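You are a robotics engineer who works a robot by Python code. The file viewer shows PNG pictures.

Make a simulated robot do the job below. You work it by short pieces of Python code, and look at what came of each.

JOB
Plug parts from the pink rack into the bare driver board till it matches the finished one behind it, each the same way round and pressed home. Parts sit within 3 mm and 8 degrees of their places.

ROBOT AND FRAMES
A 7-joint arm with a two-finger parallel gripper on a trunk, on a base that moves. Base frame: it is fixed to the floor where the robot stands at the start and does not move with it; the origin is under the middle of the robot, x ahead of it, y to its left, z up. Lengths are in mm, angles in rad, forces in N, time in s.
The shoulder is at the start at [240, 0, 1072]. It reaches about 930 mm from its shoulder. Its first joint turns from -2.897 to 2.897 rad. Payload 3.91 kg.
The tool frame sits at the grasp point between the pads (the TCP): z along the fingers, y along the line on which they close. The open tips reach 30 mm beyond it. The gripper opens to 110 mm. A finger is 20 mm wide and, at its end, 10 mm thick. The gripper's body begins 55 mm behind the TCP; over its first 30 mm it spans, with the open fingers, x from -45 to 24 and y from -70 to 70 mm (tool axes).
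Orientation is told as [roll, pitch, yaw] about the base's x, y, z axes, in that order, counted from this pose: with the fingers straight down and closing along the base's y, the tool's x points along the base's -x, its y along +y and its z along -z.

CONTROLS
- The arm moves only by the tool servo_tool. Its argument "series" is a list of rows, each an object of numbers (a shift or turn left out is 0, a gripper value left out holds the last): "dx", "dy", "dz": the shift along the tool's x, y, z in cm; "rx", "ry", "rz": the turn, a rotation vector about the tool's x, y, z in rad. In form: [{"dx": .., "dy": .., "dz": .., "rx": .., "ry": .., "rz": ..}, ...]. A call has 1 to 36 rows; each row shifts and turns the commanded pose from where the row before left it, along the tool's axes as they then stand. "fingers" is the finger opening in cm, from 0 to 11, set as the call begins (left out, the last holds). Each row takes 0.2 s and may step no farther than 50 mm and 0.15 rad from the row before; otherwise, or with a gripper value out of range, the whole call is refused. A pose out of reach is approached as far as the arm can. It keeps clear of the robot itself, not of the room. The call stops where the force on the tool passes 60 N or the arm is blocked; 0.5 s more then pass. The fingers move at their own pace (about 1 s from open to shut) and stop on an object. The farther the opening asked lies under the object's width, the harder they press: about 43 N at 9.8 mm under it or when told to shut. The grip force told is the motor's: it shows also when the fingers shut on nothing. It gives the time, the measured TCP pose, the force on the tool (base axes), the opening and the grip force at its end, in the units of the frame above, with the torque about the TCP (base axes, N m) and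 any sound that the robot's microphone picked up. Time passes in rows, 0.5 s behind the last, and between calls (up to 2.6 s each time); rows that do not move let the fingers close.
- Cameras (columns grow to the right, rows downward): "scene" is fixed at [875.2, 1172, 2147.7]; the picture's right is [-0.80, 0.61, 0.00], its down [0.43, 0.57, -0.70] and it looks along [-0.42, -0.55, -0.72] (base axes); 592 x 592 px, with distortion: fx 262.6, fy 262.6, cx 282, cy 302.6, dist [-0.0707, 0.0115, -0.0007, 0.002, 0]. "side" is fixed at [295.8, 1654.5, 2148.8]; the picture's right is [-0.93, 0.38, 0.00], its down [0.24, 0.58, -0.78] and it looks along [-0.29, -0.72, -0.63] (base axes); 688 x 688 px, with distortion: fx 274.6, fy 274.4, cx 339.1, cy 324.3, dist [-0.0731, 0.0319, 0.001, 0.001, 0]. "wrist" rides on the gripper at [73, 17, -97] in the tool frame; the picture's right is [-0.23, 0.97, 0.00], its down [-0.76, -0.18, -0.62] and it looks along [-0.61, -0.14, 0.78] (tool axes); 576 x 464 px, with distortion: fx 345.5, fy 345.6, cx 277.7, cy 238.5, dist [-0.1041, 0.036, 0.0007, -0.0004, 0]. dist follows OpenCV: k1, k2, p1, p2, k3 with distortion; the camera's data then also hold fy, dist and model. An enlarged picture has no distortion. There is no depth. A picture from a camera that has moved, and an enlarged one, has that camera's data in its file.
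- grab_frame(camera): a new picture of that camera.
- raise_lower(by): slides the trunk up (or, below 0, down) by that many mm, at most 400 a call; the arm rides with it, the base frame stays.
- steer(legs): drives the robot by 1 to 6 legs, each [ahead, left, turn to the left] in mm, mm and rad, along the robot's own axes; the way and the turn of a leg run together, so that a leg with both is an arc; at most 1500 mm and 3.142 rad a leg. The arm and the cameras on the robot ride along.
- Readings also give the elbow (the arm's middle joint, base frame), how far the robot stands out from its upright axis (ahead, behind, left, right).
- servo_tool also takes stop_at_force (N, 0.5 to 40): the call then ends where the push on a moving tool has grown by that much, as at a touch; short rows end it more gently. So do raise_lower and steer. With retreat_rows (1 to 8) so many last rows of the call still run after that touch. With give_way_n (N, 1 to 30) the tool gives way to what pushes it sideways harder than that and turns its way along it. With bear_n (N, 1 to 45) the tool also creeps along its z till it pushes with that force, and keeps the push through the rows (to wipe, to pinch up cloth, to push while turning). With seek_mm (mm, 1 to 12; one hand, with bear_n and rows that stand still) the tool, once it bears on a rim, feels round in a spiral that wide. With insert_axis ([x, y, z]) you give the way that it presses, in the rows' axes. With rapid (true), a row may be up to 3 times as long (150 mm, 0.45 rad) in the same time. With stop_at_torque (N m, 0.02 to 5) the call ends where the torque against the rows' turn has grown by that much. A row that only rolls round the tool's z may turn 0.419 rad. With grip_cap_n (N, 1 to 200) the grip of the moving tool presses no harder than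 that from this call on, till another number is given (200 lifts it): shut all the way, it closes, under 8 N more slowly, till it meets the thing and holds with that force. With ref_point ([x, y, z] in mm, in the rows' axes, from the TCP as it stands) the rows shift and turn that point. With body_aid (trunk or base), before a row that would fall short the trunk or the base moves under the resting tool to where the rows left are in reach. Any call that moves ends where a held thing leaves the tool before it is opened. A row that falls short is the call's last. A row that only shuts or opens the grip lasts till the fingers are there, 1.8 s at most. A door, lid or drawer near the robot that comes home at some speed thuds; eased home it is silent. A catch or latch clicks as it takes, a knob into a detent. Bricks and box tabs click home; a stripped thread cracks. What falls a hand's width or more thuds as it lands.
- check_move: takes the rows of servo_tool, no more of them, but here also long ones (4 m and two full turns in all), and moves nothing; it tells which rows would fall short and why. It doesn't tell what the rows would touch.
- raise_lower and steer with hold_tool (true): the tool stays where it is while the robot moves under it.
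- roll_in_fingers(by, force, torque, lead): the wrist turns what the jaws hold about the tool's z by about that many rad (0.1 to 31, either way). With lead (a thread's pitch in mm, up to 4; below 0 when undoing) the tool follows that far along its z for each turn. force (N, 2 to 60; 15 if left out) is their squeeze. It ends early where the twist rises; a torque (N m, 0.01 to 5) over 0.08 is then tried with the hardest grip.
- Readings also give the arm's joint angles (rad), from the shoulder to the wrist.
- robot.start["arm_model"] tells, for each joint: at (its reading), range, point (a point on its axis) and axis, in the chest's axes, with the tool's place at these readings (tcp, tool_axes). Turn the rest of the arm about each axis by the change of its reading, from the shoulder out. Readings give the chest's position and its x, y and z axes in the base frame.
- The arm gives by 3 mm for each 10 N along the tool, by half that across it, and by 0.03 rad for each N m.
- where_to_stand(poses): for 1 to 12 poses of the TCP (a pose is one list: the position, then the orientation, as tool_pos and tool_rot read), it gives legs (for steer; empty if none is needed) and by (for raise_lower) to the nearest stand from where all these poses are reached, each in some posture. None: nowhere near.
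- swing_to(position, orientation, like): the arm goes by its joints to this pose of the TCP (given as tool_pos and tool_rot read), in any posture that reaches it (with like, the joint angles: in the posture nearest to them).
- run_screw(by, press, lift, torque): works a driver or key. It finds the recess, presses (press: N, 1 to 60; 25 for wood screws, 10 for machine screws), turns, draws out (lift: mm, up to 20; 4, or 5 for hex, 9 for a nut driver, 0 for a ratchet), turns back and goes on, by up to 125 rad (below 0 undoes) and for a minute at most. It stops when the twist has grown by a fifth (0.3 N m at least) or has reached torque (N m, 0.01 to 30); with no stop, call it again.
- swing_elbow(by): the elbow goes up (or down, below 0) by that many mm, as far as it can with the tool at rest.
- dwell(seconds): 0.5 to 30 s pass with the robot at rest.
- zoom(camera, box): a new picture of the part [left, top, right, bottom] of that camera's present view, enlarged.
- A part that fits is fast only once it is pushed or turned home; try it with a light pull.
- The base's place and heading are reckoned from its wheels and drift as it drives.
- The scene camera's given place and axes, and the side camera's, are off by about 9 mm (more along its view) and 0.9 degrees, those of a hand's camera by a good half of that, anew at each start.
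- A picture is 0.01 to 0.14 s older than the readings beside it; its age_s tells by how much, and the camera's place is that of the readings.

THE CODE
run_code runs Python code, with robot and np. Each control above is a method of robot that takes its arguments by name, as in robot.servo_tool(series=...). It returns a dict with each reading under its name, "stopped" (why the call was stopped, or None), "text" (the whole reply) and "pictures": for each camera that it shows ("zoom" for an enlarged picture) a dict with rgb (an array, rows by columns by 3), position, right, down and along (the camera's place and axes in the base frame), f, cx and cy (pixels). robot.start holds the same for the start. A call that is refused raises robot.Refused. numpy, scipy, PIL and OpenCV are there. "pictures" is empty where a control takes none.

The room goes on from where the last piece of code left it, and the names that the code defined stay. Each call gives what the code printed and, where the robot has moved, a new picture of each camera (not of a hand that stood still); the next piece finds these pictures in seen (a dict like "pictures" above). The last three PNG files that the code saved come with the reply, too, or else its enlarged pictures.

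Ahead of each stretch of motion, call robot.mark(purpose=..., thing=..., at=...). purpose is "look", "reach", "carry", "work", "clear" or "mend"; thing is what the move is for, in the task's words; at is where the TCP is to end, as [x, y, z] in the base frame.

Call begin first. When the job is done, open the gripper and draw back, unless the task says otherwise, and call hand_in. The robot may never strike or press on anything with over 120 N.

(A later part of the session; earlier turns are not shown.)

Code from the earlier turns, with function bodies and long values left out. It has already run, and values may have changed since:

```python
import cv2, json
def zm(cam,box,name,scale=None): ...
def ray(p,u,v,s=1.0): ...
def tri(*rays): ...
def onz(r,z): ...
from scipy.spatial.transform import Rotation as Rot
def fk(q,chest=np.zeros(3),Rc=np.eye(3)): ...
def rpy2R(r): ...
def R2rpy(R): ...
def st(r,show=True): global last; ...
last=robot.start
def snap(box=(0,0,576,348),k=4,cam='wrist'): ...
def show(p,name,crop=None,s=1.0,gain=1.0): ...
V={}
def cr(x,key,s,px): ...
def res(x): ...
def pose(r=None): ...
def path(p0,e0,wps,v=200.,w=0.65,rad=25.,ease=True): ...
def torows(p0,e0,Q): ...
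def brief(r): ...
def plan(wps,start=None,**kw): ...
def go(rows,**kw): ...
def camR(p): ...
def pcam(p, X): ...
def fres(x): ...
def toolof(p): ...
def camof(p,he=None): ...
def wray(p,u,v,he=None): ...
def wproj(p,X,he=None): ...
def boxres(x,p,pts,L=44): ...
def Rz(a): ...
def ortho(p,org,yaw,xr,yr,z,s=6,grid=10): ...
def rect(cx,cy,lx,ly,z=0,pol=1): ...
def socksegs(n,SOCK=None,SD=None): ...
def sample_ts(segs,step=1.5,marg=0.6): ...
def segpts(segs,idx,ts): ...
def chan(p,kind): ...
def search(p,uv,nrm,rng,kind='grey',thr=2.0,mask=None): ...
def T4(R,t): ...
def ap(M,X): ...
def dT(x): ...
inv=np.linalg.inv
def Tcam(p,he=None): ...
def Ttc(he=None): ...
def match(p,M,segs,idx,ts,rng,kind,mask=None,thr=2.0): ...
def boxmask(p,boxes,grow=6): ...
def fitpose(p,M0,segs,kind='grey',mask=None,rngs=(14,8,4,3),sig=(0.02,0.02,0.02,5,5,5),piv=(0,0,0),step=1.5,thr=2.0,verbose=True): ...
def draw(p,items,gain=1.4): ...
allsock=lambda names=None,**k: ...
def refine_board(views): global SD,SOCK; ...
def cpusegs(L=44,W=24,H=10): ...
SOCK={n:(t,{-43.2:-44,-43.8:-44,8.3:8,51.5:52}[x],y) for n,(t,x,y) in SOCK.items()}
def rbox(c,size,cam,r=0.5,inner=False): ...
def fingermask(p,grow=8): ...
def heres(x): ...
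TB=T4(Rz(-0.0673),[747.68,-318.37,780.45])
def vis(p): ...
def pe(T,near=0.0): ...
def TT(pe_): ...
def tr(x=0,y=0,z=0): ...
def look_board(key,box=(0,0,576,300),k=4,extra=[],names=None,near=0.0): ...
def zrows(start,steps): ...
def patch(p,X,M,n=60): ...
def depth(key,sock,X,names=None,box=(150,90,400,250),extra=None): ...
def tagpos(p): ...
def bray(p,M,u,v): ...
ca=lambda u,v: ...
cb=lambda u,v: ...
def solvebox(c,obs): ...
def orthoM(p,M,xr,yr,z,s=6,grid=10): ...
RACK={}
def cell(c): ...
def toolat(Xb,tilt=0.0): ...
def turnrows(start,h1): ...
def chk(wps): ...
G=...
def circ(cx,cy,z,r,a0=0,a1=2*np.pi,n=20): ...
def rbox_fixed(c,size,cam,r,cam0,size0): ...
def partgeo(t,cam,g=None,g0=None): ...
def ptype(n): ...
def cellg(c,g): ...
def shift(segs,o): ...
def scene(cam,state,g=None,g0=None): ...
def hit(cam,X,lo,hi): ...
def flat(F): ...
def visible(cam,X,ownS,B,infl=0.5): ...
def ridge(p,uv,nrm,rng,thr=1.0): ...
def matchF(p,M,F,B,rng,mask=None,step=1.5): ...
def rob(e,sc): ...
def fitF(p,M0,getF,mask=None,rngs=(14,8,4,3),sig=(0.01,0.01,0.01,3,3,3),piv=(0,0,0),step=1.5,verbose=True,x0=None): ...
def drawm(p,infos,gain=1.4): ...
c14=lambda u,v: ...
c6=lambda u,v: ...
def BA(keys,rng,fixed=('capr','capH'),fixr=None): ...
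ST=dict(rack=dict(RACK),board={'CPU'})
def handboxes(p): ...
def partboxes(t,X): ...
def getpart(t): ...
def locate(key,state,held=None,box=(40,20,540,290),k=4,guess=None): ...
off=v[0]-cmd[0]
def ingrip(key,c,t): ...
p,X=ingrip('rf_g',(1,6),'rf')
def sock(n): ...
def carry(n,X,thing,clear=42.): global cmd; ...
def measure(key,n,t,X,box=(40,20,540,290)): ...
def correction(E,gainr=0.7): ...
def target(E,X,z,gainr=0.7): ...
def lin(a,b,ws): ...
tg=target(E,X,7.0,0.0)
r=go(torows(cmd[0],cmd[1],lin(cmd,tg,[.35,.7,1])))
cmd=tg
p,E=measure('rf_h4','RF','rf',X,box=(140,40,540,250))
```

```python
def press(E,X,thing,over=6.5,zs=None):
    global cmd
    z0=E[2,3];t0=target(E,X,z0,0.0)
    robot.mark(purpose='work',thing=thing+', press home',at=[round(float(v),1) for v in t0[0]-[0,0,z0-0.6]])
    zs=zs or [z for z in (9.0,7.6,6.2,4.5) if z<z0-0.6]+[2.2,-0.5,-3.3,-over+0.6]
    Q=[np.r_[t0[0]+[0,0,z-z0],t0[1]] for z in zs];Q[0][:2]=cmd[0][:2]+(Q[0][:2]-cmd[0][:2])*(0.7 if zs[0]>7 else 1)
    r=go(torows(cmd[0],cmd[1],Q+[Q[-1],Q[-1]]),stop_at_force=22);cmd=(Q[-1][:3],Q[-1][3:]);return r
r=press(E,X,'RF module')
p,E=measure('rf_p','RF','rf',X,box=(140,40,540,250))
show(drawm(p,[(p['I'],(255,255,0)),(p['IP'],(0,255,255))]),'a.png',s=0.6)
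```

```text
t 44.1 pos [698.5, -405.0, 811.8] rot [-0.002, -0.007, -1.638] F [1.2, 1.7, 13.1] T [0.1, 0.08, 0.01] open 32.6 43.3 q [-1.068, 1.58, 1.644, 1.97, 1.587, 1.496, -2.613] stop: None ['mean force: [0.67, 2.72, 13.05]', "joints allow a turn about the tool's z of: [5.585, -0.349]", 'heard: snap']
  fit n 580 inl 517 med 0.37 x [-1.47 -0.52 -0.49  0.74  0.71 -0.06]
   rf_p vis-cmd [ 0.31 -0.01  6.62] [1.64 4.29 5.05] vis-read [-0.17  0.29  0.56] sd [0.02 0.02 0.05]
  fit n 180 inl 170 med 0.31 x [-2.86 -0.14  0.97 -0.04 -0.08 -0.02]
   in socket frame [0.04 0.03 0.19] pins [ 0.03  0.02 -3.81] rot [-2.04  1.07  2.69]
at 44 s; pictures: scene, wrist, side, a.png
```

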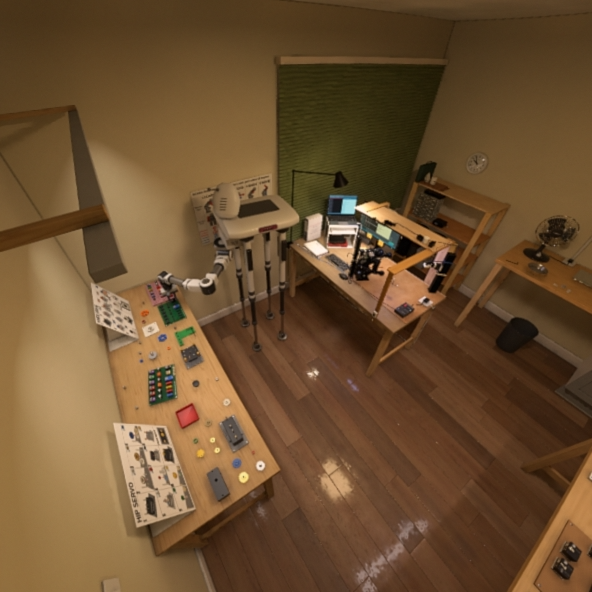

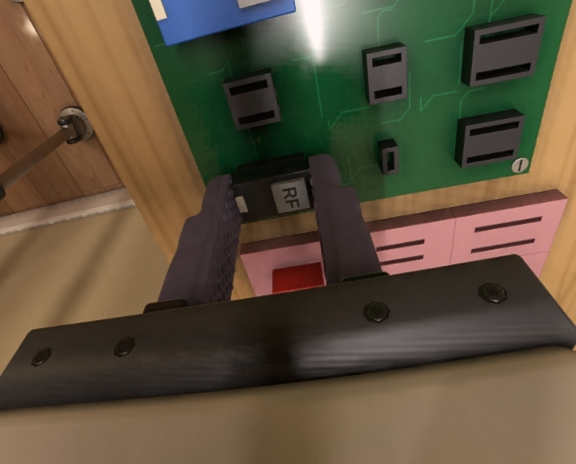

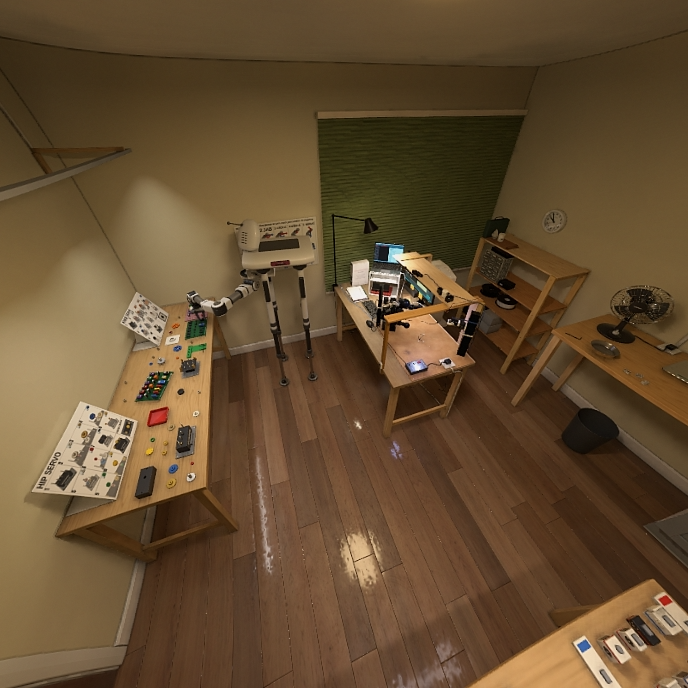

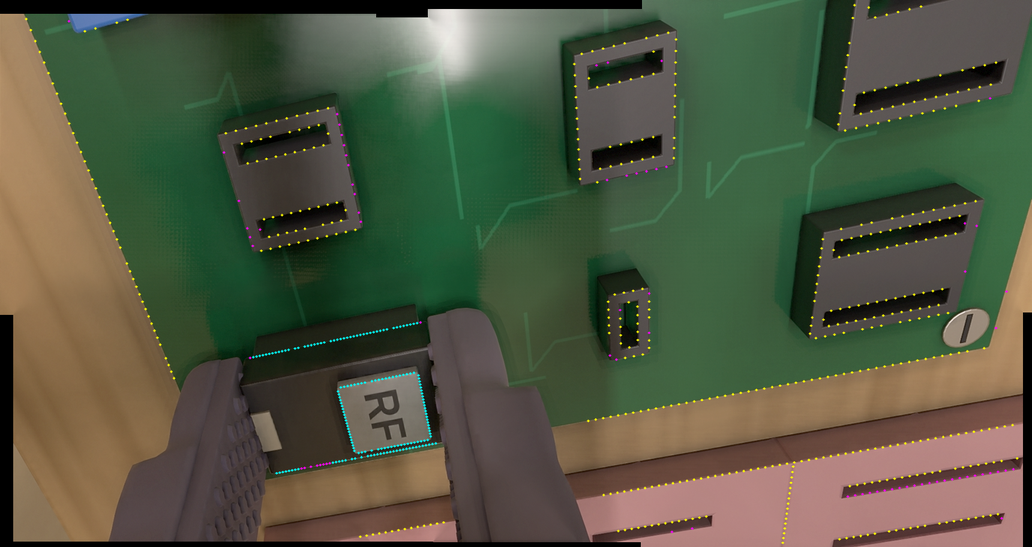

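```python
def smooth(start,wps,vmax=200.,a0=450.,a1=170.,rad=22.):
    P=np.array([np.r_[start]]+[np.r_[w] for w in wps],float);Ls=np.linalg.norm(np.diff(P[:,:3],axis=0),axis=1);D=[P[0]]
    for i in range(1,len(P)-1):
        a=P[i]+(P[i-1]-P[i])*min(0.7 if i==1 else 0.5,rad/Ls[i-1]);b=P[i]+(P[i+1]-P[i])*min(0.75 if i==len(P)-2 else 0.5,rad/Ls[i])
        for s in np.linspace(0,1,15): D.append((1-s)**2*a+2*s*(1-s)*P[i]+s*s*b)
    D.append(P[-1]);D=np.array(D);ss=np.r_[0,np.cumsum(np.linalg.norm(np.diff(D[:,:3],axis=0),axis=1)+1e-9)];S=ss[-1]
    s=np.linspace(0,S,3000);v=np.minimum(vmax,np.minimum(np.sqrt(2*a0*s+100),np.sqrt(2*a1*(S-s))*np.minimum(1,0.45+(S-s)/40)+3))
    t=np.r_[0,np.cumsum(np.diff(s)/((v[1:]+v[:-1])/2))];n=int(np.ceil(t[-1]/0.2));sq=np.interp(np.arange(1,n+1)/n*t[-1],t,s)
    return np.array([[np.interp(x,ss,D[:,k]) for k in range(6)] for x in sq])
OFFC=np.array([0.45,0.1,0.0]);OFFR=np.array([0.001,0.002,0.002]);HOV=10.5
LEN=dict(rf=34,imu=22,fuse=29,relay=16,cap=16,drv=26);TIP=dict(rf=2.5,imu=2.5,drv=2.4,fuse=4.5,relay=4.5,cap=5.)
ZT=TB[2,3]+30   # TCP height with the tips at socket-top level
def fetch(c,thing,tilt=0.0,clear=44.):
    global cmd,off
    t=ptype(RACK[c]);g=toolat(cell(c)+[0,0,TIP[t]+10*np.sin(tilt)*0.6],tilt);g=(g[0]-OFFC,g[1]-OFFR);off=OFFC
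    robot.mark(purpose='reach',thing=thing+' in the rack',at=[round(float(v),1) for v in g[0]])
    Q=smooth(cmd,[(np.r_[cmd[0][:2],ZT+clear],cmd[1]),(np.r_[g[0][:2],ZT+38],g[1]),g])
    r=go(torows(cmd[0],cmd[1],Q),fingers=max(round(last['opening']),LEN[t]+7)/10,stop_at_force=None) if False else go(torows(cmd[0],cmd[1],Q),fingers=max(round(last['opening']),LEN[t]+7)/10)
    cmd=g
    assert r['stopped'] is None and np.linalg.norm(r['wrist_force'])<4,'contact on the way down'
    r=go([{}],fingers=0);return r
def carry(n,X,thing,clear=42.):
    global cmd
    tg=pe(TB@tr(*(sock(n)+[0,0,HOV]))@inv(X),4.645);tg=(tg[0]-OFFC,tg[1]-OFFR);zc=tg[0][2]+clear-HOV
    robot.mark(purpose='carry',thing=thing,at=[round(float(v),1) for v in tg[0]-[0,0,HOV]])
    Q=smooth(cmd,[(np.r_[cmd[0][:2],zc-4],cmd[1]),(np.r_[tg[0][:2],zc],tg[1]),tg],a0=300.)
    r=go(torows(cmd[0],cmd[1],list(Q)+[Q[-1]]));cmd=tg;return r
def release(n,thing):
    t=SOCK[n][0];robot.mark(purpose='clear',thing=thing,at=[round(float(v),1) for v in np.r_[cmd[0][:2],ZT+40]])
    r=go([{}],fingers=(LEN[t]+6)/10);ST['board'].add(n);return r
def brief(r):
    extra=[l for l in r['text'].split('\n') if l.startswith(('heard','mean')) or not l.startswith(('clock','tool_pos','tool_rot','wrist_force','ft_torque','opening','grip_force','joint','elbow','trunk','robot x','stands out','chest','stopped'))]
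    print('t',r['clock'],'pos',r['tool_pos'],'F',r['wrist_force'],'open',r['opening'],r['grip_force'],'q7',r['joint angles'][6],'elbow',r['elbow'],'stop:',r['stopped'],extra)
robot.mark(purpose='clear',thing='RF module',at=[698,-405,850])
rows,end=zrows(cmd,[[0,0,6.5]]);r=go(rows);cmd=end
release('RF','RF module')
c,n,thing=(2,4),'D1','purple driver'
fetch(c,thing,clear=38)
p,X=ingrip(n+'_g',c,'drv')
show(drawm(p,[(p['I'],(255,255,0)),(p['IP'],(0,255,255))]),'a.png',s=0.8)
```

```text
t 44.5 pos [698.5, -405.0, 811.8] F [2.4, 2.9, -0.3] open 32.6 43.0 q7 -2.615 elbow [507.4, -94.5, 1045.5] stop: None []
t 45.7 pos [698.5, -405.0, 811.9] F [0.2, 0.4, -0.5] open 40.0 0.1 q7 -2.615 elbow [505.0, -98.1, 1046.0] stop: None ['mean force: [-0.13, 0.2, -0.07]']
t 48.3 pos [805.8, -556.1, 803.4] F [0.0, -0.7, 0.2] open 40.0 0.0 q7 -2.548 elbow [594.7, -264.8, 1035.5] stop: None []
t 49.1 pos [805.8, -556.0, 803.4] F [-0.2, 0.4, 0.1] open 24.8 43.4 q7 -2.548 elbow [594.7, -264.8, 1035.5] stop: None ['mean force: [0.05, -0.07, -0.46]']
  fit n 524 inl 445 med 0.39 x [ 3.52  0.37 -2.88 -1.03 -0.34  0.5 ]
   D1_g vis-cmd [0.61 0.4  0.41] [ 1.42 -4.01 -1.55] vis-read [ 1.64  1.38 -0.  ] sd [0.02 0.02 0.05]
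  fit n 133 inl 127 med 0.12 x [-7.6   1.18 -0.02  0.13 -0.1   0.02]
   part in tool [-0.22 -0.03 32.79] [-1.59  1.57  3.53]
at 49 s; pictures: scene, wrist, side, a.png
```

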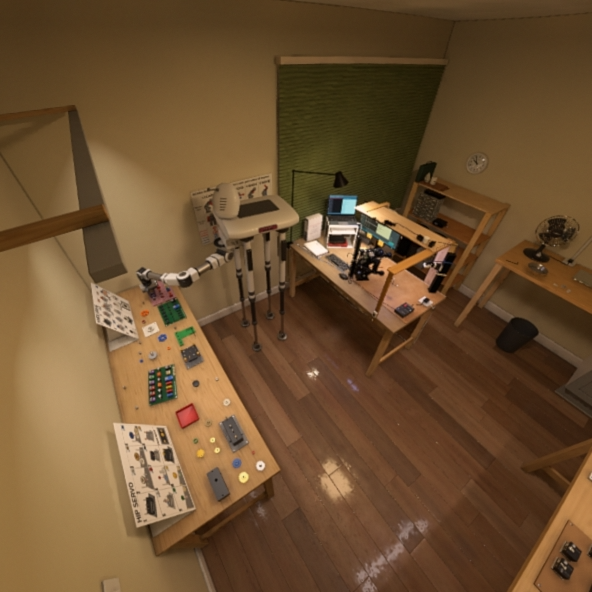

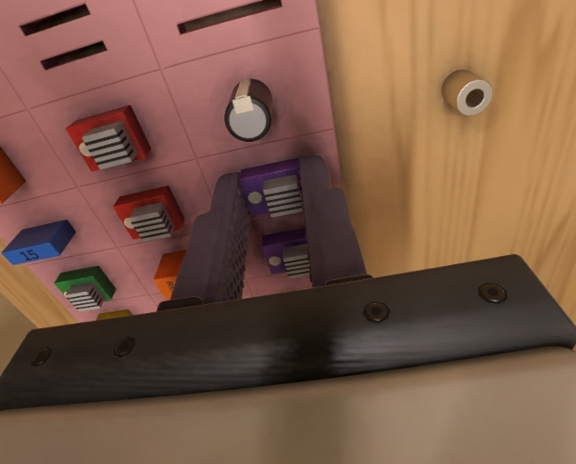

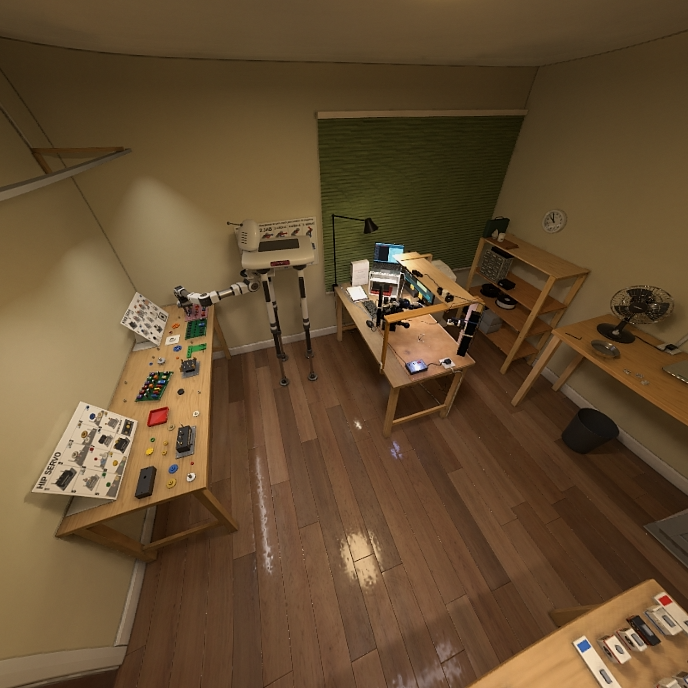

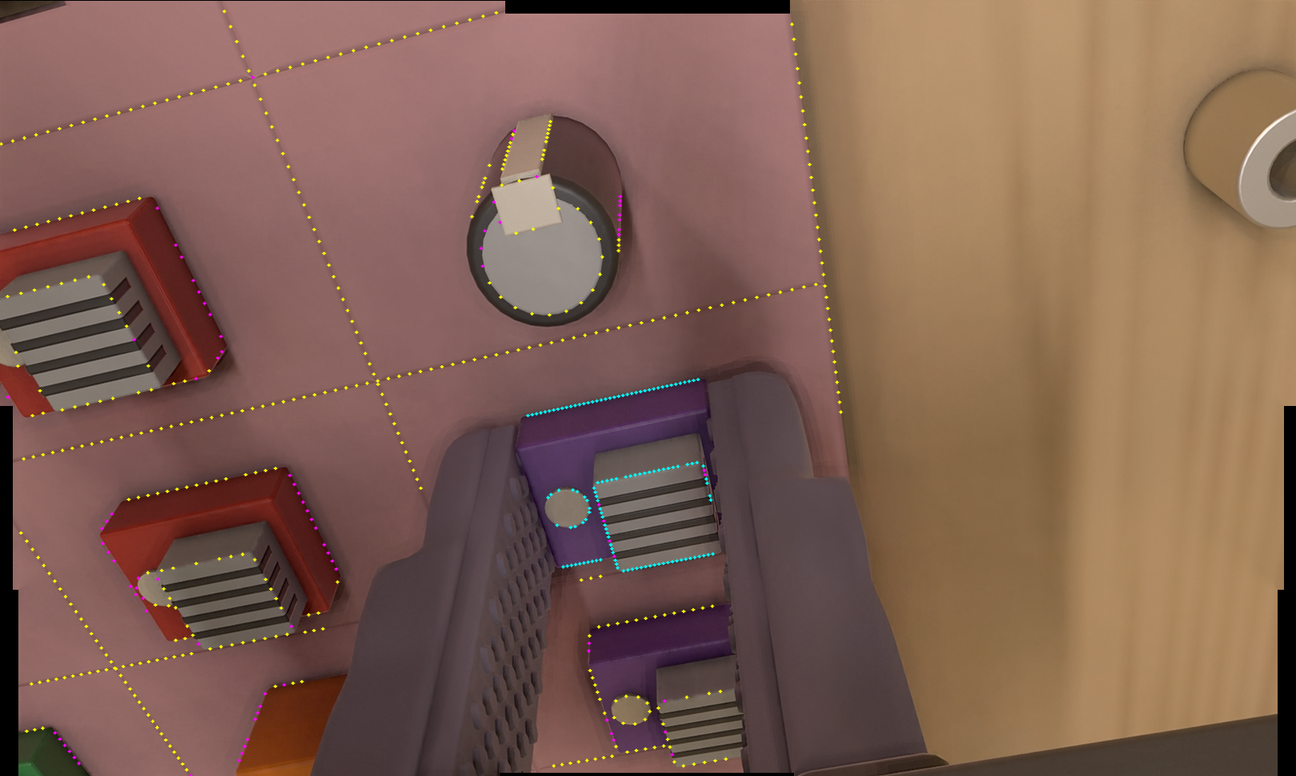

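```python
def press(E,X,thing,over=6.8):
    global cmd
    z0=E[2,3];t0=target(E,X,z0,0.0)
    robot.mark(purpose='work',thing=thing+', press home',at=[round(float(v),1) for v in t0[0]-[0,0,z0-0.3]])
    zs=[z for z in (9.0,7.7,6.4,4.7) if z<z0-0.6]+[2.4,-0.4,-3.4,-over+0.3,-over+0.3,-3.0,0.2]
    Q=[np.r_[t0[0]+[0,0,z-z0],t0[1]] for z in zs];Q[0][:2]=cmd[0][:2]+(Q[0][:2]-cmd[0][:2])*(0.7 if zs[0]>8 else 1)
    r=go(torows(cmd[0],cmd[1],Q),stop_at_force=24);cmd=(Q[-1][:3],Q[-1][3:]);return r
def sheet(keys,name='a.png',s=0.55):
    ims=[]
    for k in keys:
        p=V[k];im=drawm(p,[(p['I'],(255,255,0)),(p['IP'],(0,255,255))]);c=pcam(p,ap(inv(Ttc()),[0,0,25])).astype(int)
        im=np.pad(im,((500,500),(700,700),(0,0)))[c[1]+500-330:c[1]+500+230,c[0]+700-420:c[0]+700+420].copy();cv2.putText(im,k,(8,30),0,1,(255,255,255),2);ims.append(im)
    while len(ims)%3: ims.append(0*ims[0])
    show(np.vstack([np.hstack(ims[i:i+3]) for i in range(0,len(ims),3)]),name,s=s)
def good(p,nmin=150): return p['I']['inl']>nmin and p['I']['inl']>0.65*p['I']['n'] and p['IP']['inl']>0.6*p['IP']['n'] and p['IP']['inl']>25
def place(c,n,thing,X,box=(90,20,510,270)):
    global cmd
    t=SOCK[n][0];ST['rack'].pop(c,None)
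    r=carry(n,X,thing);assert r['stopped'] is None and r['opening']>LEN[t]-4
    p,E=measure(n+'_h',n,t,X,box);assert good(p),'poor fit'
    tip=ap(E,[0,0,-4]);rv=Rot.from_matrix(E[:3,:3]).as_rotvec()
    if np.hypot(*tip[:2])>1.1 or abs(rv).max()>0.02:
        tg=target(E,X,8.0,0.8 if abs(rv).max()>0.012 else 0);go(torows(cmd[0],cmd[1],lin(cmd,tg,[.4,.75,1,1])));cmd=tg
        p,E=measure(n+'_h2',n,t,X,box);assert good(p),'poor fit'
    r=press(E,X,thing)
    p,E=measure(n+'_p',n,t,X,box)
    ok='snap' in r['text'] and r['stopped'] is None and E[2,3]<1.0
    print('==',n,'HOME' if ok else 'NOT HOME');return ok
ok=place(c,n,thing,X)
sheet([n+'_g',n+'_h',n+'_p'],s=0.7)
```

```text
t 51.6 pos [793.3, -412.7, 824.1] F [-0.1, -0.3, -0.2] open 24.8 42.9 q7 -2.416 elbow [549.6, -151.3, 1053.8] stop: None []
  fit n 484 inl 426 med 0.31 x [ 0.67 -0.36 -1.54  0.67 -0.3   0.44]
   D1_h vis-cmd [0.38 0.38 0.66] [ 0.65 -2.87  3.27] vis-read [-0.04  1.36  0.06] sd [0.02 0.02 0.06]
  fit n 134 inl 125 med 0.12 x [ 1.13 -2.38  1.3   0.    0.07 -0.  ]
   in socket frame [-0.1   0.18 11.15] pins [-0.09  0.16  7.15] rot [-3.73 -2.01  2.58]
t 54.1 pos [792.9, -412.6, 813.5] F [-2.2, 2.0, 3.1] open 24.8 43.1 q7 -2.414 elbow [547.0, -150.7, 1045.1] stop: None ['heard: snap']
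  fit n 434 inl 365 med 0.43 x [ 1.52 -0.49 -2.28 -0.09  0.18  0.97]
   D1_p vis-cmd [0.83 0.46 0.74] [-2.37 -0.53  3.5 ] vis-read [ 0.69  0.86 -0.47] sd [0.02 0.02 0.05]
  fit n 124 inl 87 med 0.39 x [ 2.36  0.19  3.55 -0.02  0.1   0.03]
   in socket frame [0.32 0.23 0.32] pins [ 0.3   0.23 -3.68] rot [-0.16  3.57  5.04]
== D1 HOME
at 54 s; pictures: scene, wrist, side, a.png
```

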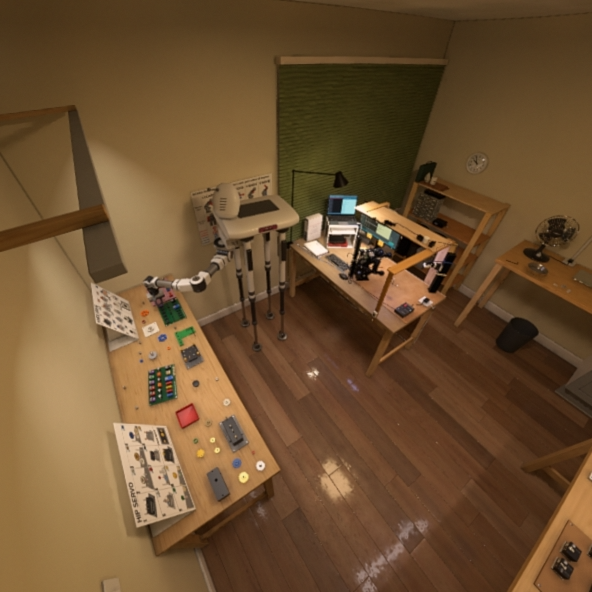

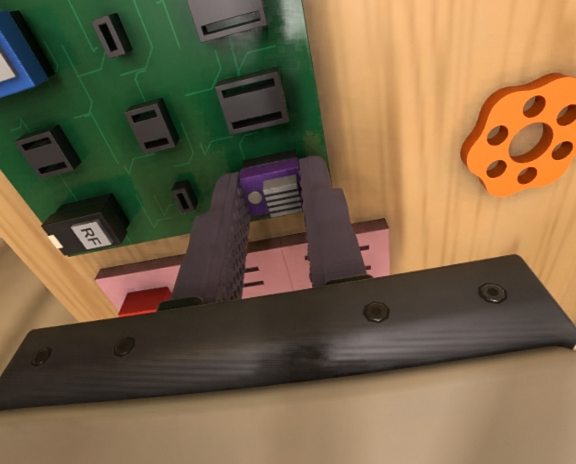

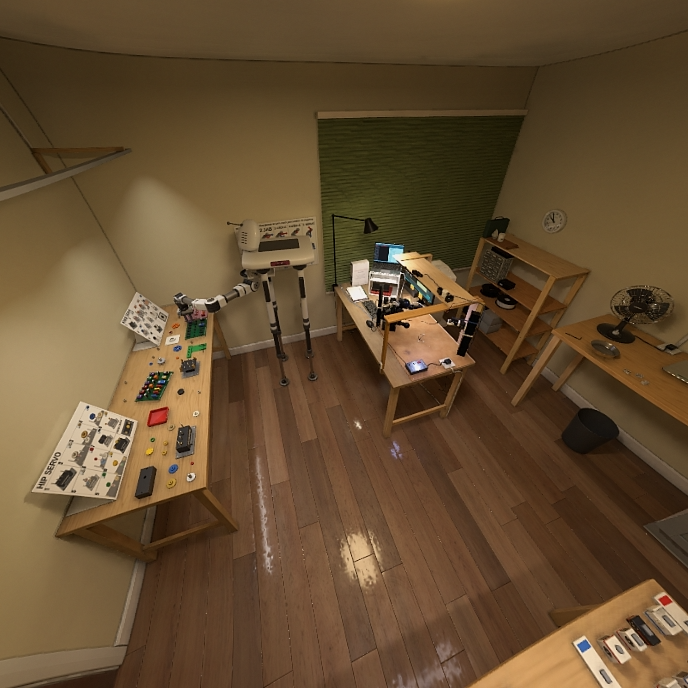

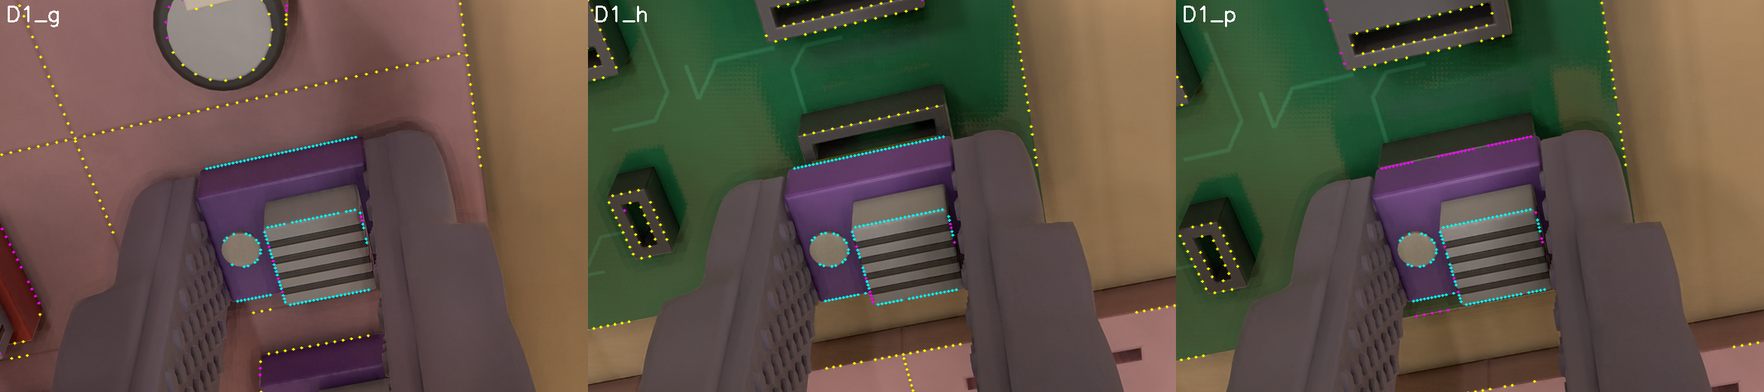

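```python
OFFC=np.array([0.5,0.3,0.3])
release(n,thing)
c,n,thing=(2,5),'M1','capacitor'
fetch(c,thing,clear=40)
p,X=ingrip(n+'_g',c,'cap')
show(drawm(p,[(p['I'],(255,255,0)),(p['IP'],(0,255,255))]),'a.png',s=0.8)
```

```text
t 54.9 pos [793.7, -414.3, 812.2] F [-0.7, 0.5, 0.5] open 31.8 0.1 q7 -2.414 elbow [546.9, -148.2, 1049.2] stop: None ['mean force: [-0.75, 0.76, 1.46]']
t 57.0 pos [810.3, -520.5, 805.0] F [0.5, 0.4, 0.7] open 31.8 0.0 q7 -2.508 elbow [587.2, -236.0, 1044.2] stop: None []
t 57.8 pos [808.2, -521.0, 805.2] F [-0.1, 1.1, -0.2] open 14.2 42.7 q7 -2.508 elbow [591.0, -236.1, 1042.2] stop: None ['mean force: [-0.31, -0.03, -0.09]']
  fit n 501 inl 433 med 0.19 x [ 2.81 -2.22 -2.51 -0.14 -1.86  1.22]
   M1_g vis-cmd [ 0.74 -0.45 -0.18] [-1.31 -1.74 -1.92] vis-read [ 0.93  2.92 -0.73] sd [0.02 0.02 0.05]
  fit n 87 inl 84 med 0.26 x [-6.85  0.49 -8.99  0.17 -0.15 -0.01]
   part in tool [ 0.71 -0.04 34.53] [-3.11 -1.82 -5.07]
at 58 s; pictures: scene, wrist, side, a.png
```

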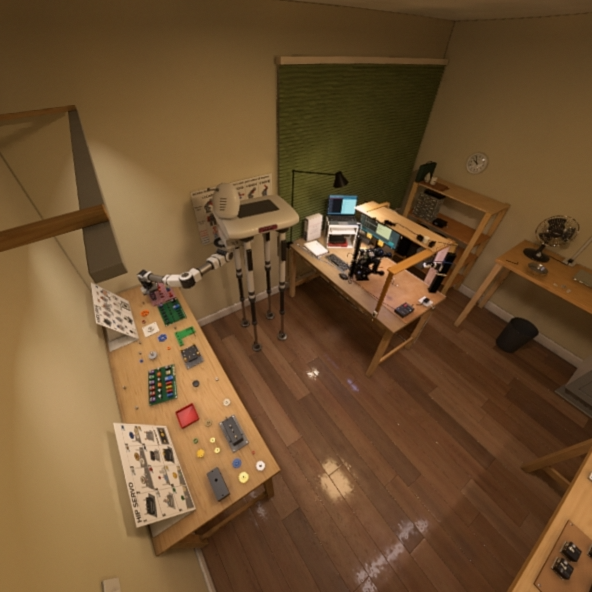

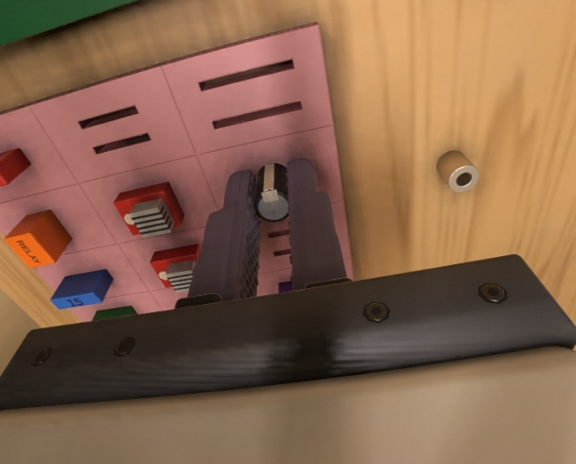

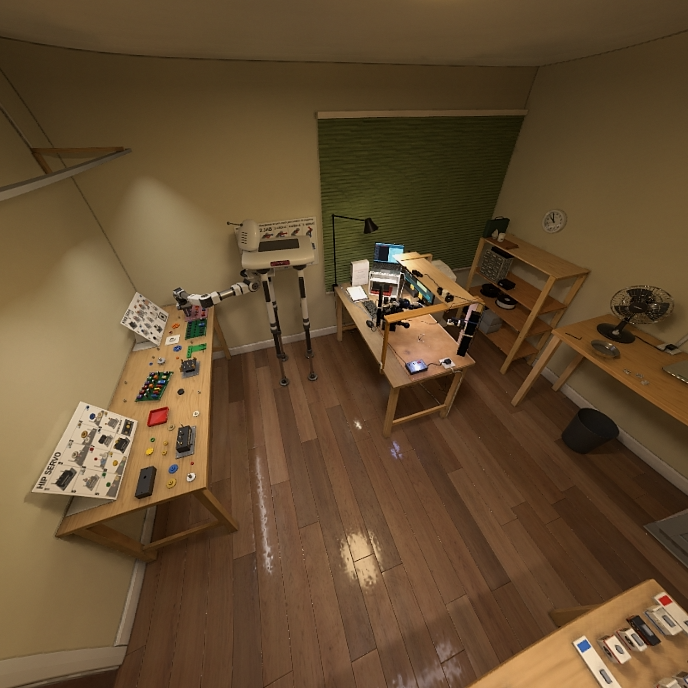

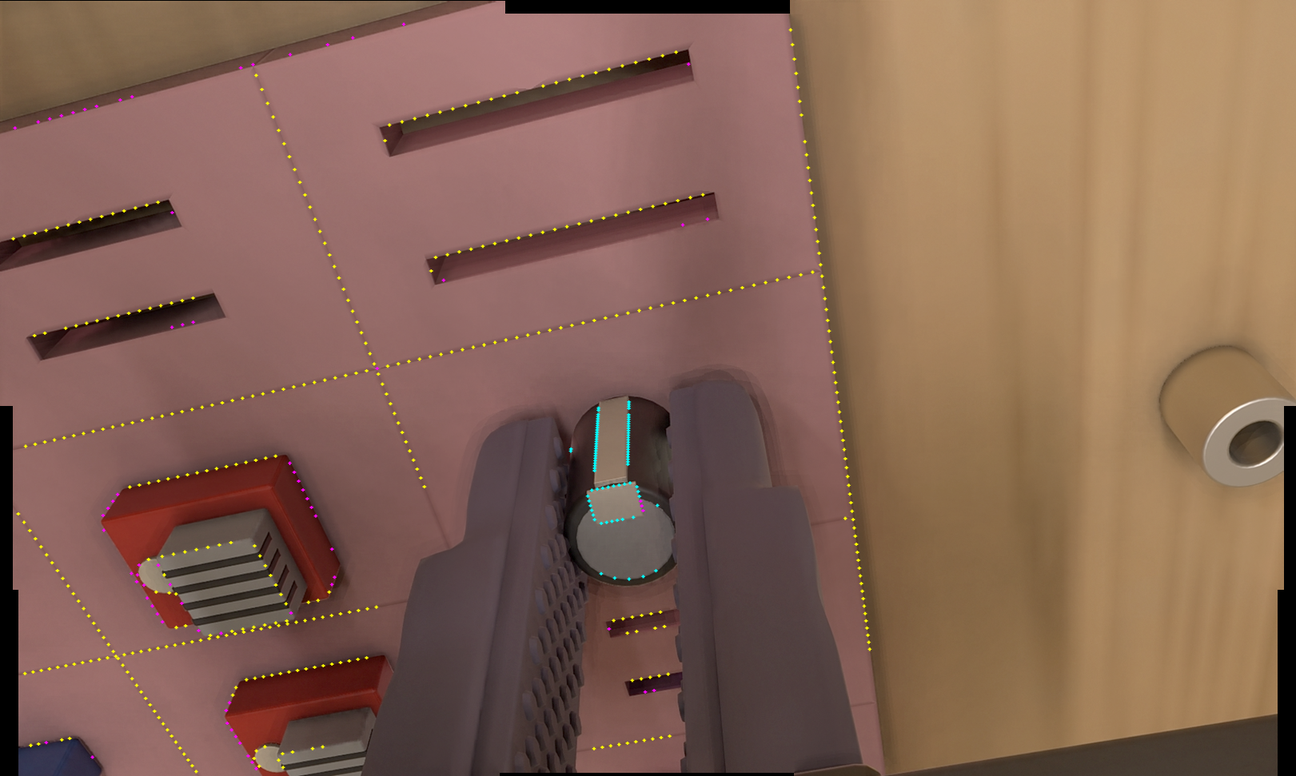

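```python
_partgeo=partgeo
G['capRb']=7.7
def partgeo(t,cam,g=None,g0=None):
    F,B=_partgeo(t,cam,g,g0);g=g or G
    if t=='cap' and cam[1]>25:
        F.append((circ(0,0,0.5,g['capRb'],0.35,np.pi/2-0.33,4)+circ(0,0,0.5,g['capRb'],np.pi/2+0.33,np.pi-0.35,4),0))
    return F,B
for k in ('rf_g','D1_g','M1_g','v14'):
    q=V[k];M=q['MB']@tr(*cell((2,5))) if k!='M1_g' else q['MP'];out=[]
    sg=circ(0,0,0.5,7.7,0.6,np.pi/2-0.33,4)+circ(0,0,0.5,7.7,np.pi/2+0.33,np.pi-0.6,4)
    m=matchF(q,M,[(sg,'rgb',0)],[],6,boxmask(q,handboxes(q),3),0.4)
    rr=[np.hypot(*onz(bray(q,M,*u),0.5)[:2]) for u in m['q']];print(k,len(rr),np.median(rr).round(2),np.std(rr).round(2))
```

```text
rf_g 6 8.19 0.08
D1_g 5 7.89 0.07
M1_g 7 8.12 0.08
v14 5 8.11 0.04
at 58 s; pictures: none, as the robot has not moved
```

```python
G['capRb']=8.12
p=V['M1_g'];p['MP'],p['IP']=fitF(p,p['MB']@tr(*cell(c)),getpart('cap'),boxmask(p,handboxes(p),3),rngs=(7,4,3),sig=(0.015,0.015,0.05,0.6,0.6,0.12),step=0.6);X=Ttc()@p['MP'];print(X[:3,3])
ok=place(c,n,thing,X)
sheet([n+'_g',n+'_h',n+'_p'],s=0.7)
```

```text
fit n 90 inl 88 med 0.28 x [-3.76 -1.66 -3.65  0.26 -0.06 -0.  ]
[ 0.79  0.05 34.52]
t 60.2 pos [750.0, -412.9, 825.3] F [0.8, 0.3, -1.1] open 14.2 42.9 q7 -2.512 elbow [529.7, -128.3, 1062.7] stop: None []
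  fit n 780 inl 647 med 0.47 x [-3.7   1.35 -0.88  0.77 -0.55  0.01]
   M1_h vis-cmd [ 0.29 -1.11  0.72] [ 4.54  4.75 -0.45] vis-read [-0.18  1.49  0.5 ] sd [0.02 0.01 0.03]
  fit n 90 inl 84 med 0.44 x [-2.13  2.16 10.83  0.01 -0.04 -0.  ]
   in socket frame [ 0.03 -1.36 10.92] pins [ 0.03 -1.36  6.92] rot [ 0.6  -1.4   8.37]
t 61.1 pos [748.9, -412.4, 822.2] F [1.6, 0.0, 0.0] open 14.2 43.2 q7 -2.51 elbow [527.5, -124.5, 1060.1] stop: None []
  fit n 787 inl 647 med 0.5 x [-4.7   1.76 -4.07  0.05 -1.08 -0.37]
   M1_h2 vis-cmd [ 0.28 -1.03  1.47] [ 4.67  4.52 -0.31] vis-read [0.55 1.95 0.88] sd [0.02 0.01 0.03]
  fit n 92 inl 84 med 0.45 x [-1.57  1.85 11.2   0.03 -0.03 -0.  ]
   in socket frame [-0.    0.08  8.75] pins [0.   0.08 4.75] rot [ 0.93 -1.83  8.89]
t 63.5 pos [749.3, -410.0, 814.4] F [0.5, -0.3, 1.4] open 14.2 43.6 q7 -2.51 elbow [532.7, -125.4, 1056.4] stop: None ['heard: snap']
  fit n 697 inl 613 med 0.51 x [-2.66  0.47 -2.63  0.53  0.24 -0.13]
   M1_p vis-cmd [ 0.33 -0.58  2.13] [ 4.23  6.11 -0.3 ] vis-read [0.03 0.71 0.63] sd [0.02 0.01 0.03]
  fit n 91 inl 85 med 0.45 x [ 0.73  1.56 11.48  0.04  0.03 -0.  ]
   in socket frame [0.01 0.56 0.86] pins [ 0.01  0.58 -3.14] rot [ 4.82 -1.7   9.18]
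== M1 HOME
at 64 s; pictures: scene, wrist, side, a.png
```

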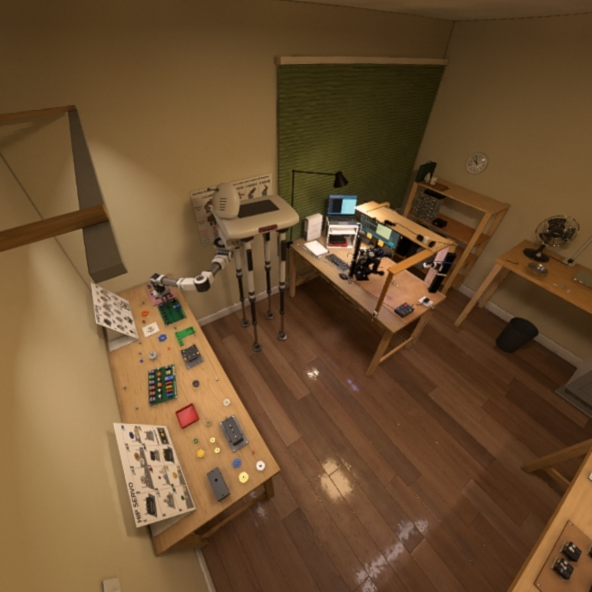

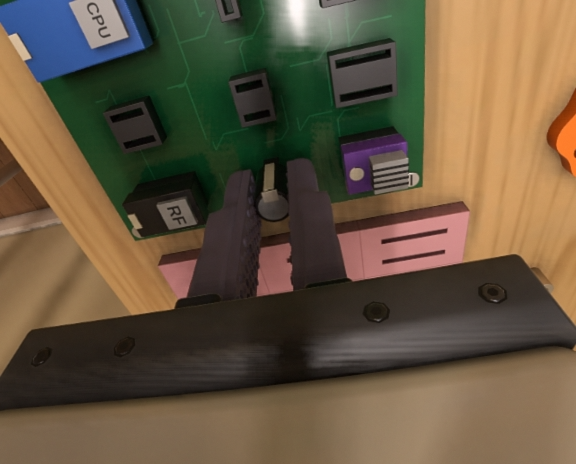

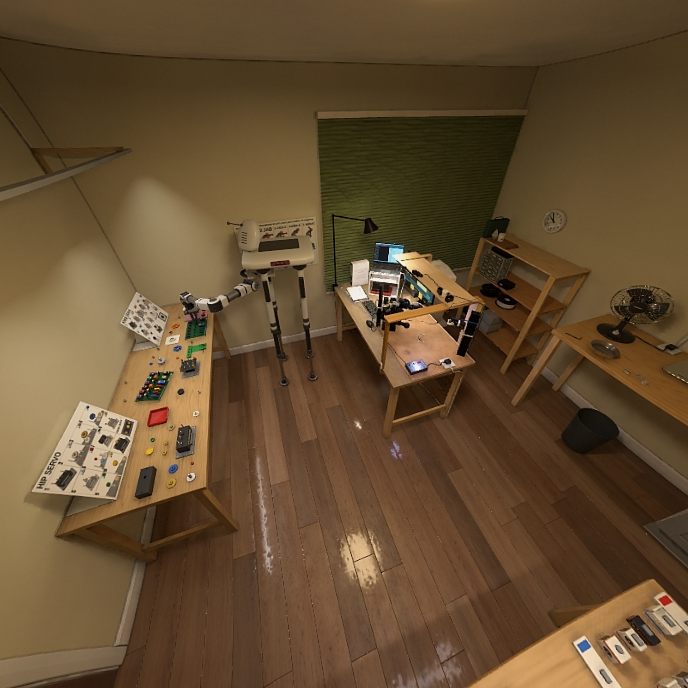

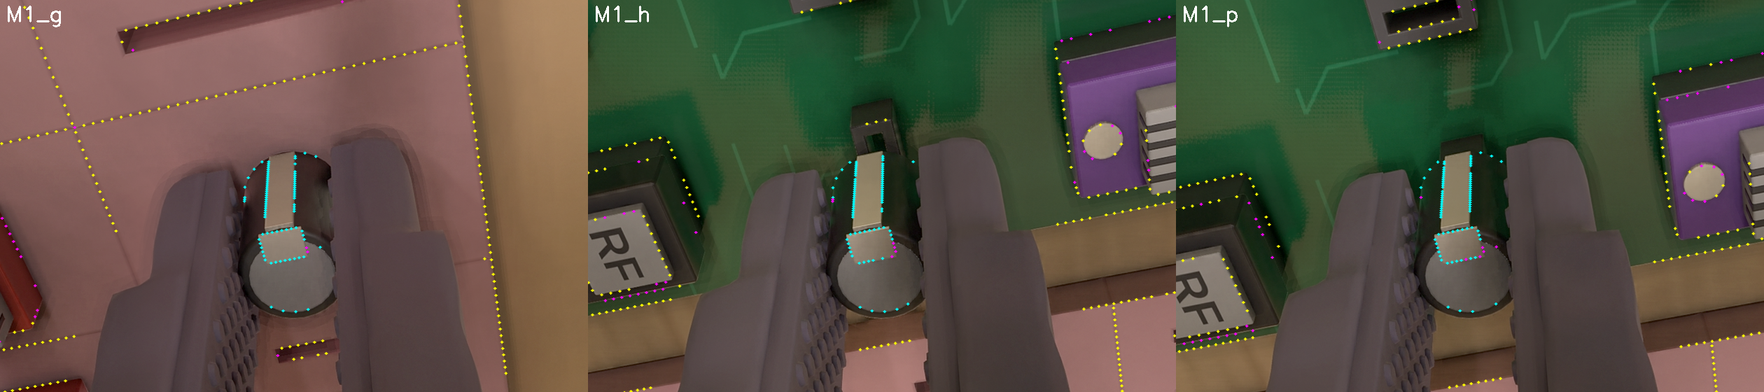

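```python
import inspect
_go=go
def go(rows,**kw):
    if len(rows)>8:
        t=robot.check_move(series=rows)['text'];assert t.startswith('every row is in reach'),t
    return _go(rows,**kw)
def place(c,n,thing,X,box=(90,20,510,270)):
    global cmd
    t=SOCK[n][0];ST['rack'].pop(c,None)
    r=carry(n,X,thing);assert r['stopped'] is None and r['opening']>LEN[t]-4
    p,E=measure(n+'_h',n,t,X,box);assert good(p),'poor fit'
    tip=ap(E,[0,0,-4]);rv=Rot.from_matrix(E[:3,:3]).as_rotvec()
    if np.hypot(*tip[:2])>1.7 or abs(rv).max()>0.025 or E[2,3]<9.7 and np.hypot(*tip[:2])>0.9:
        tg=target(E,X,8.0,0.8 if abs(rv).max()>0.015 else 0);go(torows(cmd[0],cmd[1],lin(cmd,tg,[.4,.75,1,1])));cmd=tg
        p,E=measure(n+'_h2',n,t,X,box);assert good(p),'poor fit'
    r=press(E,X,thing)
    p,E=measure(n+'_p',n,t,X,box)
    ok='snap' in r['text'] and r['stopped'] is None and E[2,3]<1.0
    print('==',n,'HOME' if ok else 'NOT HOME');return ok
HGT=dict(rf=13,imu=13,fuse=19,relay=20,cap=24,drv=17)
def job(c_,n_,thing_,tilt=0.0):
    global c,n,thing,X,ok
    assert ok,'the last part is not home'
    assert ptype(RACK[c_])==SOCK[n_][0] and c_ in ST['rack'] and n_ not in ST['board']
    release(n,thing);clear=max(38,HGT[SOCK[n][0]]+21)
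    c,n,thing=c_,n_,thing_;ok=False;print('--',n,RACK[c])
    r=fetch(c,thing,tilt,clear);assert abs(r['opening']-(LEN[SOCK[n][0]]-1.5))<1.3,'odd grip'
    p,X=ingrip(n+'_g',c,SOCK[n][0]);assert good(p),'poor fit'
    assert abs(X[1,3])<0.4 and X[2,3]>31.2+10*np.sin(tilt),'odd pose in hand'
    ok=place(c,n,thing,X)
OFFC=np.array([0.45,-0.1,0.4])
job((0,2),'IMU','IMU module')
job((0,3),'D2','green driver')
sheet([a+b for a in('IMU','D2') for b in('_g','_h','_p')],s=0.65)
```

```text
t 64.5 pos [748.5, -409.9, 813.5] F [0.6, 0.2, -0.7] open 22.4 0.0 q7 -2.51 elbow [532.7, -125.4, 1056.4] stop: None ['mean force: [0.29, 0.03, 1.34]']
-- IMU imu
t 67.4 pos [681.8, -625.2, 802.1] F [-0.7, -0.4, -0.2] open 29.4 0.1 q7 -2.939 elbow [599.6, -277.0, 1060.8] stop: None []
t 68.2 pos [681.9, -625.7, 802.1] F [-0.9, 0.4, -0.3] open 20.7 42.8 q7 -2.937 elbow [599.6, -277.0, 1060.8] stop: None ['mean force: [-0.09, -0.09, -0.33]']
  fit n 554 inl 515 med 0.45 x [ 0.28 -1.38 -1.08 -0.61  0.43  0.35]
   IMU_g vis-cmd [ 1.09 -2.41  0.54] [-1.39  0.01 -1.79] vis-read [1.23 0.54 0.15] sd [0.01 0.02 0.04]
  fit n 144 inl 132 med 0.14 x [-11.     9.46   7.07   0.73  -0.21   0.03]
   part in tool [ 2.11  0.   32.61] [-9.04  7.04 10.86]
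t 71.5 pos [700.5, -372.2, 823.9] F [0.1, 0.6, 0.0] open 20.7 43.2 q7 -2.531 elbow [488.0, -82.3, 1081.7] stop: None []
  fit n 644 inl 514 med 0.42 x [-0.42 -1.41 -2.4   1.18 -0.13  0.6 ]
   IMU_h vis-cmd [ 0.64 -0.43  0.82] [-0.96 -4.31  0.16] vis-read [-0.53  1.19 -0.1 ] sd [0.02 0.02 0.04]
  fit n 140 inl 136 med 0.37 x [ 3.01 -0.37 -0.36 -0.05  0.08  0.03]
   in socket frame [ 0.1  -0.43 10.94] pins [ 0.09 -0.45  6.94] rot [-3.28  1.66 -2.19]
t 74.0 pos [699.8, -372.6, 811.7] F [0.1, -0.1, 0.7] open 20.7 43.2 q7 -2.532 elbow [489.9, -81.2, 1077.5] stop: None ['heard: snap']
  fit n 594 inl 515 med 0.47 x [ 3.19  0.01 -1.71  0.94 -0.59 -0.3 ]
   IMU_p vis-cmd [ 0.55 -0.45  0.81] [ 1.01 -5.15  0.39] vis-read [-0.29  1.75  0.8 ] sd [0.01 0.02 0.04]
  fit n 141 inl 136 med 0.32 x [ 3.74 -0.57 -0.93 -0.05  0.08  0.03]
   in socket frame [-0.02 -0.05  0.18] pins [-0.02 -0.06 -3.82] rot [-3.41 -0.5  -2.54]
== IMU HOME
t 74.8 pos [699.7, -372.7, 811.8] F [-0.3, -0.5, -0.1] open 27.6 0.0 q7 -2.532 elbow [489.9, -81.2, 1077.5] stop: None ['mean force: [-0.12, 0.36, 0.01]']
-- D2 drv_green
t 77.7 pos [685.7, -584.1, 802.2] F [-0.9, 0.3, -0.1] open 32.6 0.1 q7 -2.901 elbow [589.7, -243.3, 1070.7] stop: None []
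t 78.4 pos [685.4, -584.1, 802.2] F [-0.9, 0.4, 0.1] open 24.6 42.8 q7 -2.901 elbow [589.7, -243.3, 1070.7] stop: None ['mean force: [-0.68, -0.06, 0.3]']
  fit n 482 inl 435 med 0.19 x [-1.29 -1.79 -0.7  -0.26  1.12  1.15]
   D2_g vis-cmd [ 1.08 -0.1   0.2 ] [ 1.48  0.48 -2.64] vis-read [ 0.83 -0.18 -0.66] sd [0.01 0.02 0.04]
  fit n 127 inl 123 med 0.26 x [-4.1   2.33  0.7   0.57 -0.16  0.03]
   part in tool [-0.16 -0.07 32.17] [-2.58  2.8   5.34]
t 81.3 pos [796.6, -377.4, 822.8] F [0.0, -0.1, 0.1] open 24.6 42.8 q7 -2.346 elbow [533.4, -132.9, 1079.0] stop: None []
  fit n 445 inl 382 med 0.39 x [ 1.56 -5.35 -1.56  0.99 -0.47  0.2 ]
   D2_h vis-cmd [ 0.87 -0.16  0.43] [-5.41 -3.78  1.24] vis-read [-0.2   1.57  0.31] sd [0.02 0.02 0.06]
  fit n 121 inl 119 med 0.2 x [-1.41  0.18  1.34  0.    0.03  0.03]
   in socket frame [ 0.22 -0.18 10.56] pins [ 0.19 -0.21  6.56] rot [-7.15  6.63  0.58]
t 83.8 pos [795.8, -377.3, 811.8] F [2.9, -1.1, -0.1] open 24.6 42.8 q7 -2.347 elbow [534.2, -129.2, 1074.1] stop: None ['heard: snap']
  fit n 367 inl 316 med 0.34 x [ 7.15 -0.94 -1.38  0.58 -0.82 -0.41]
   D2_p vis-cmd [0.63 0.06 0.62] [ 2.43 -8.16  2.31] vis-read [0.12 2.07 0.9 ] sd [0.02 0.02 0.07]
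  fit n 109 inl 91 med 0.26 x [13.23  0.86  0.46 -0.01  0.35  0.01]
   in socket frame [0.01 0.4  0.36] pins [ 0.01  0.41 -3.64] rot [ 3.06 -0.51  0.78]
== D2 HOME
at 84 s; pictures: scene, wrist, side, a.png
```

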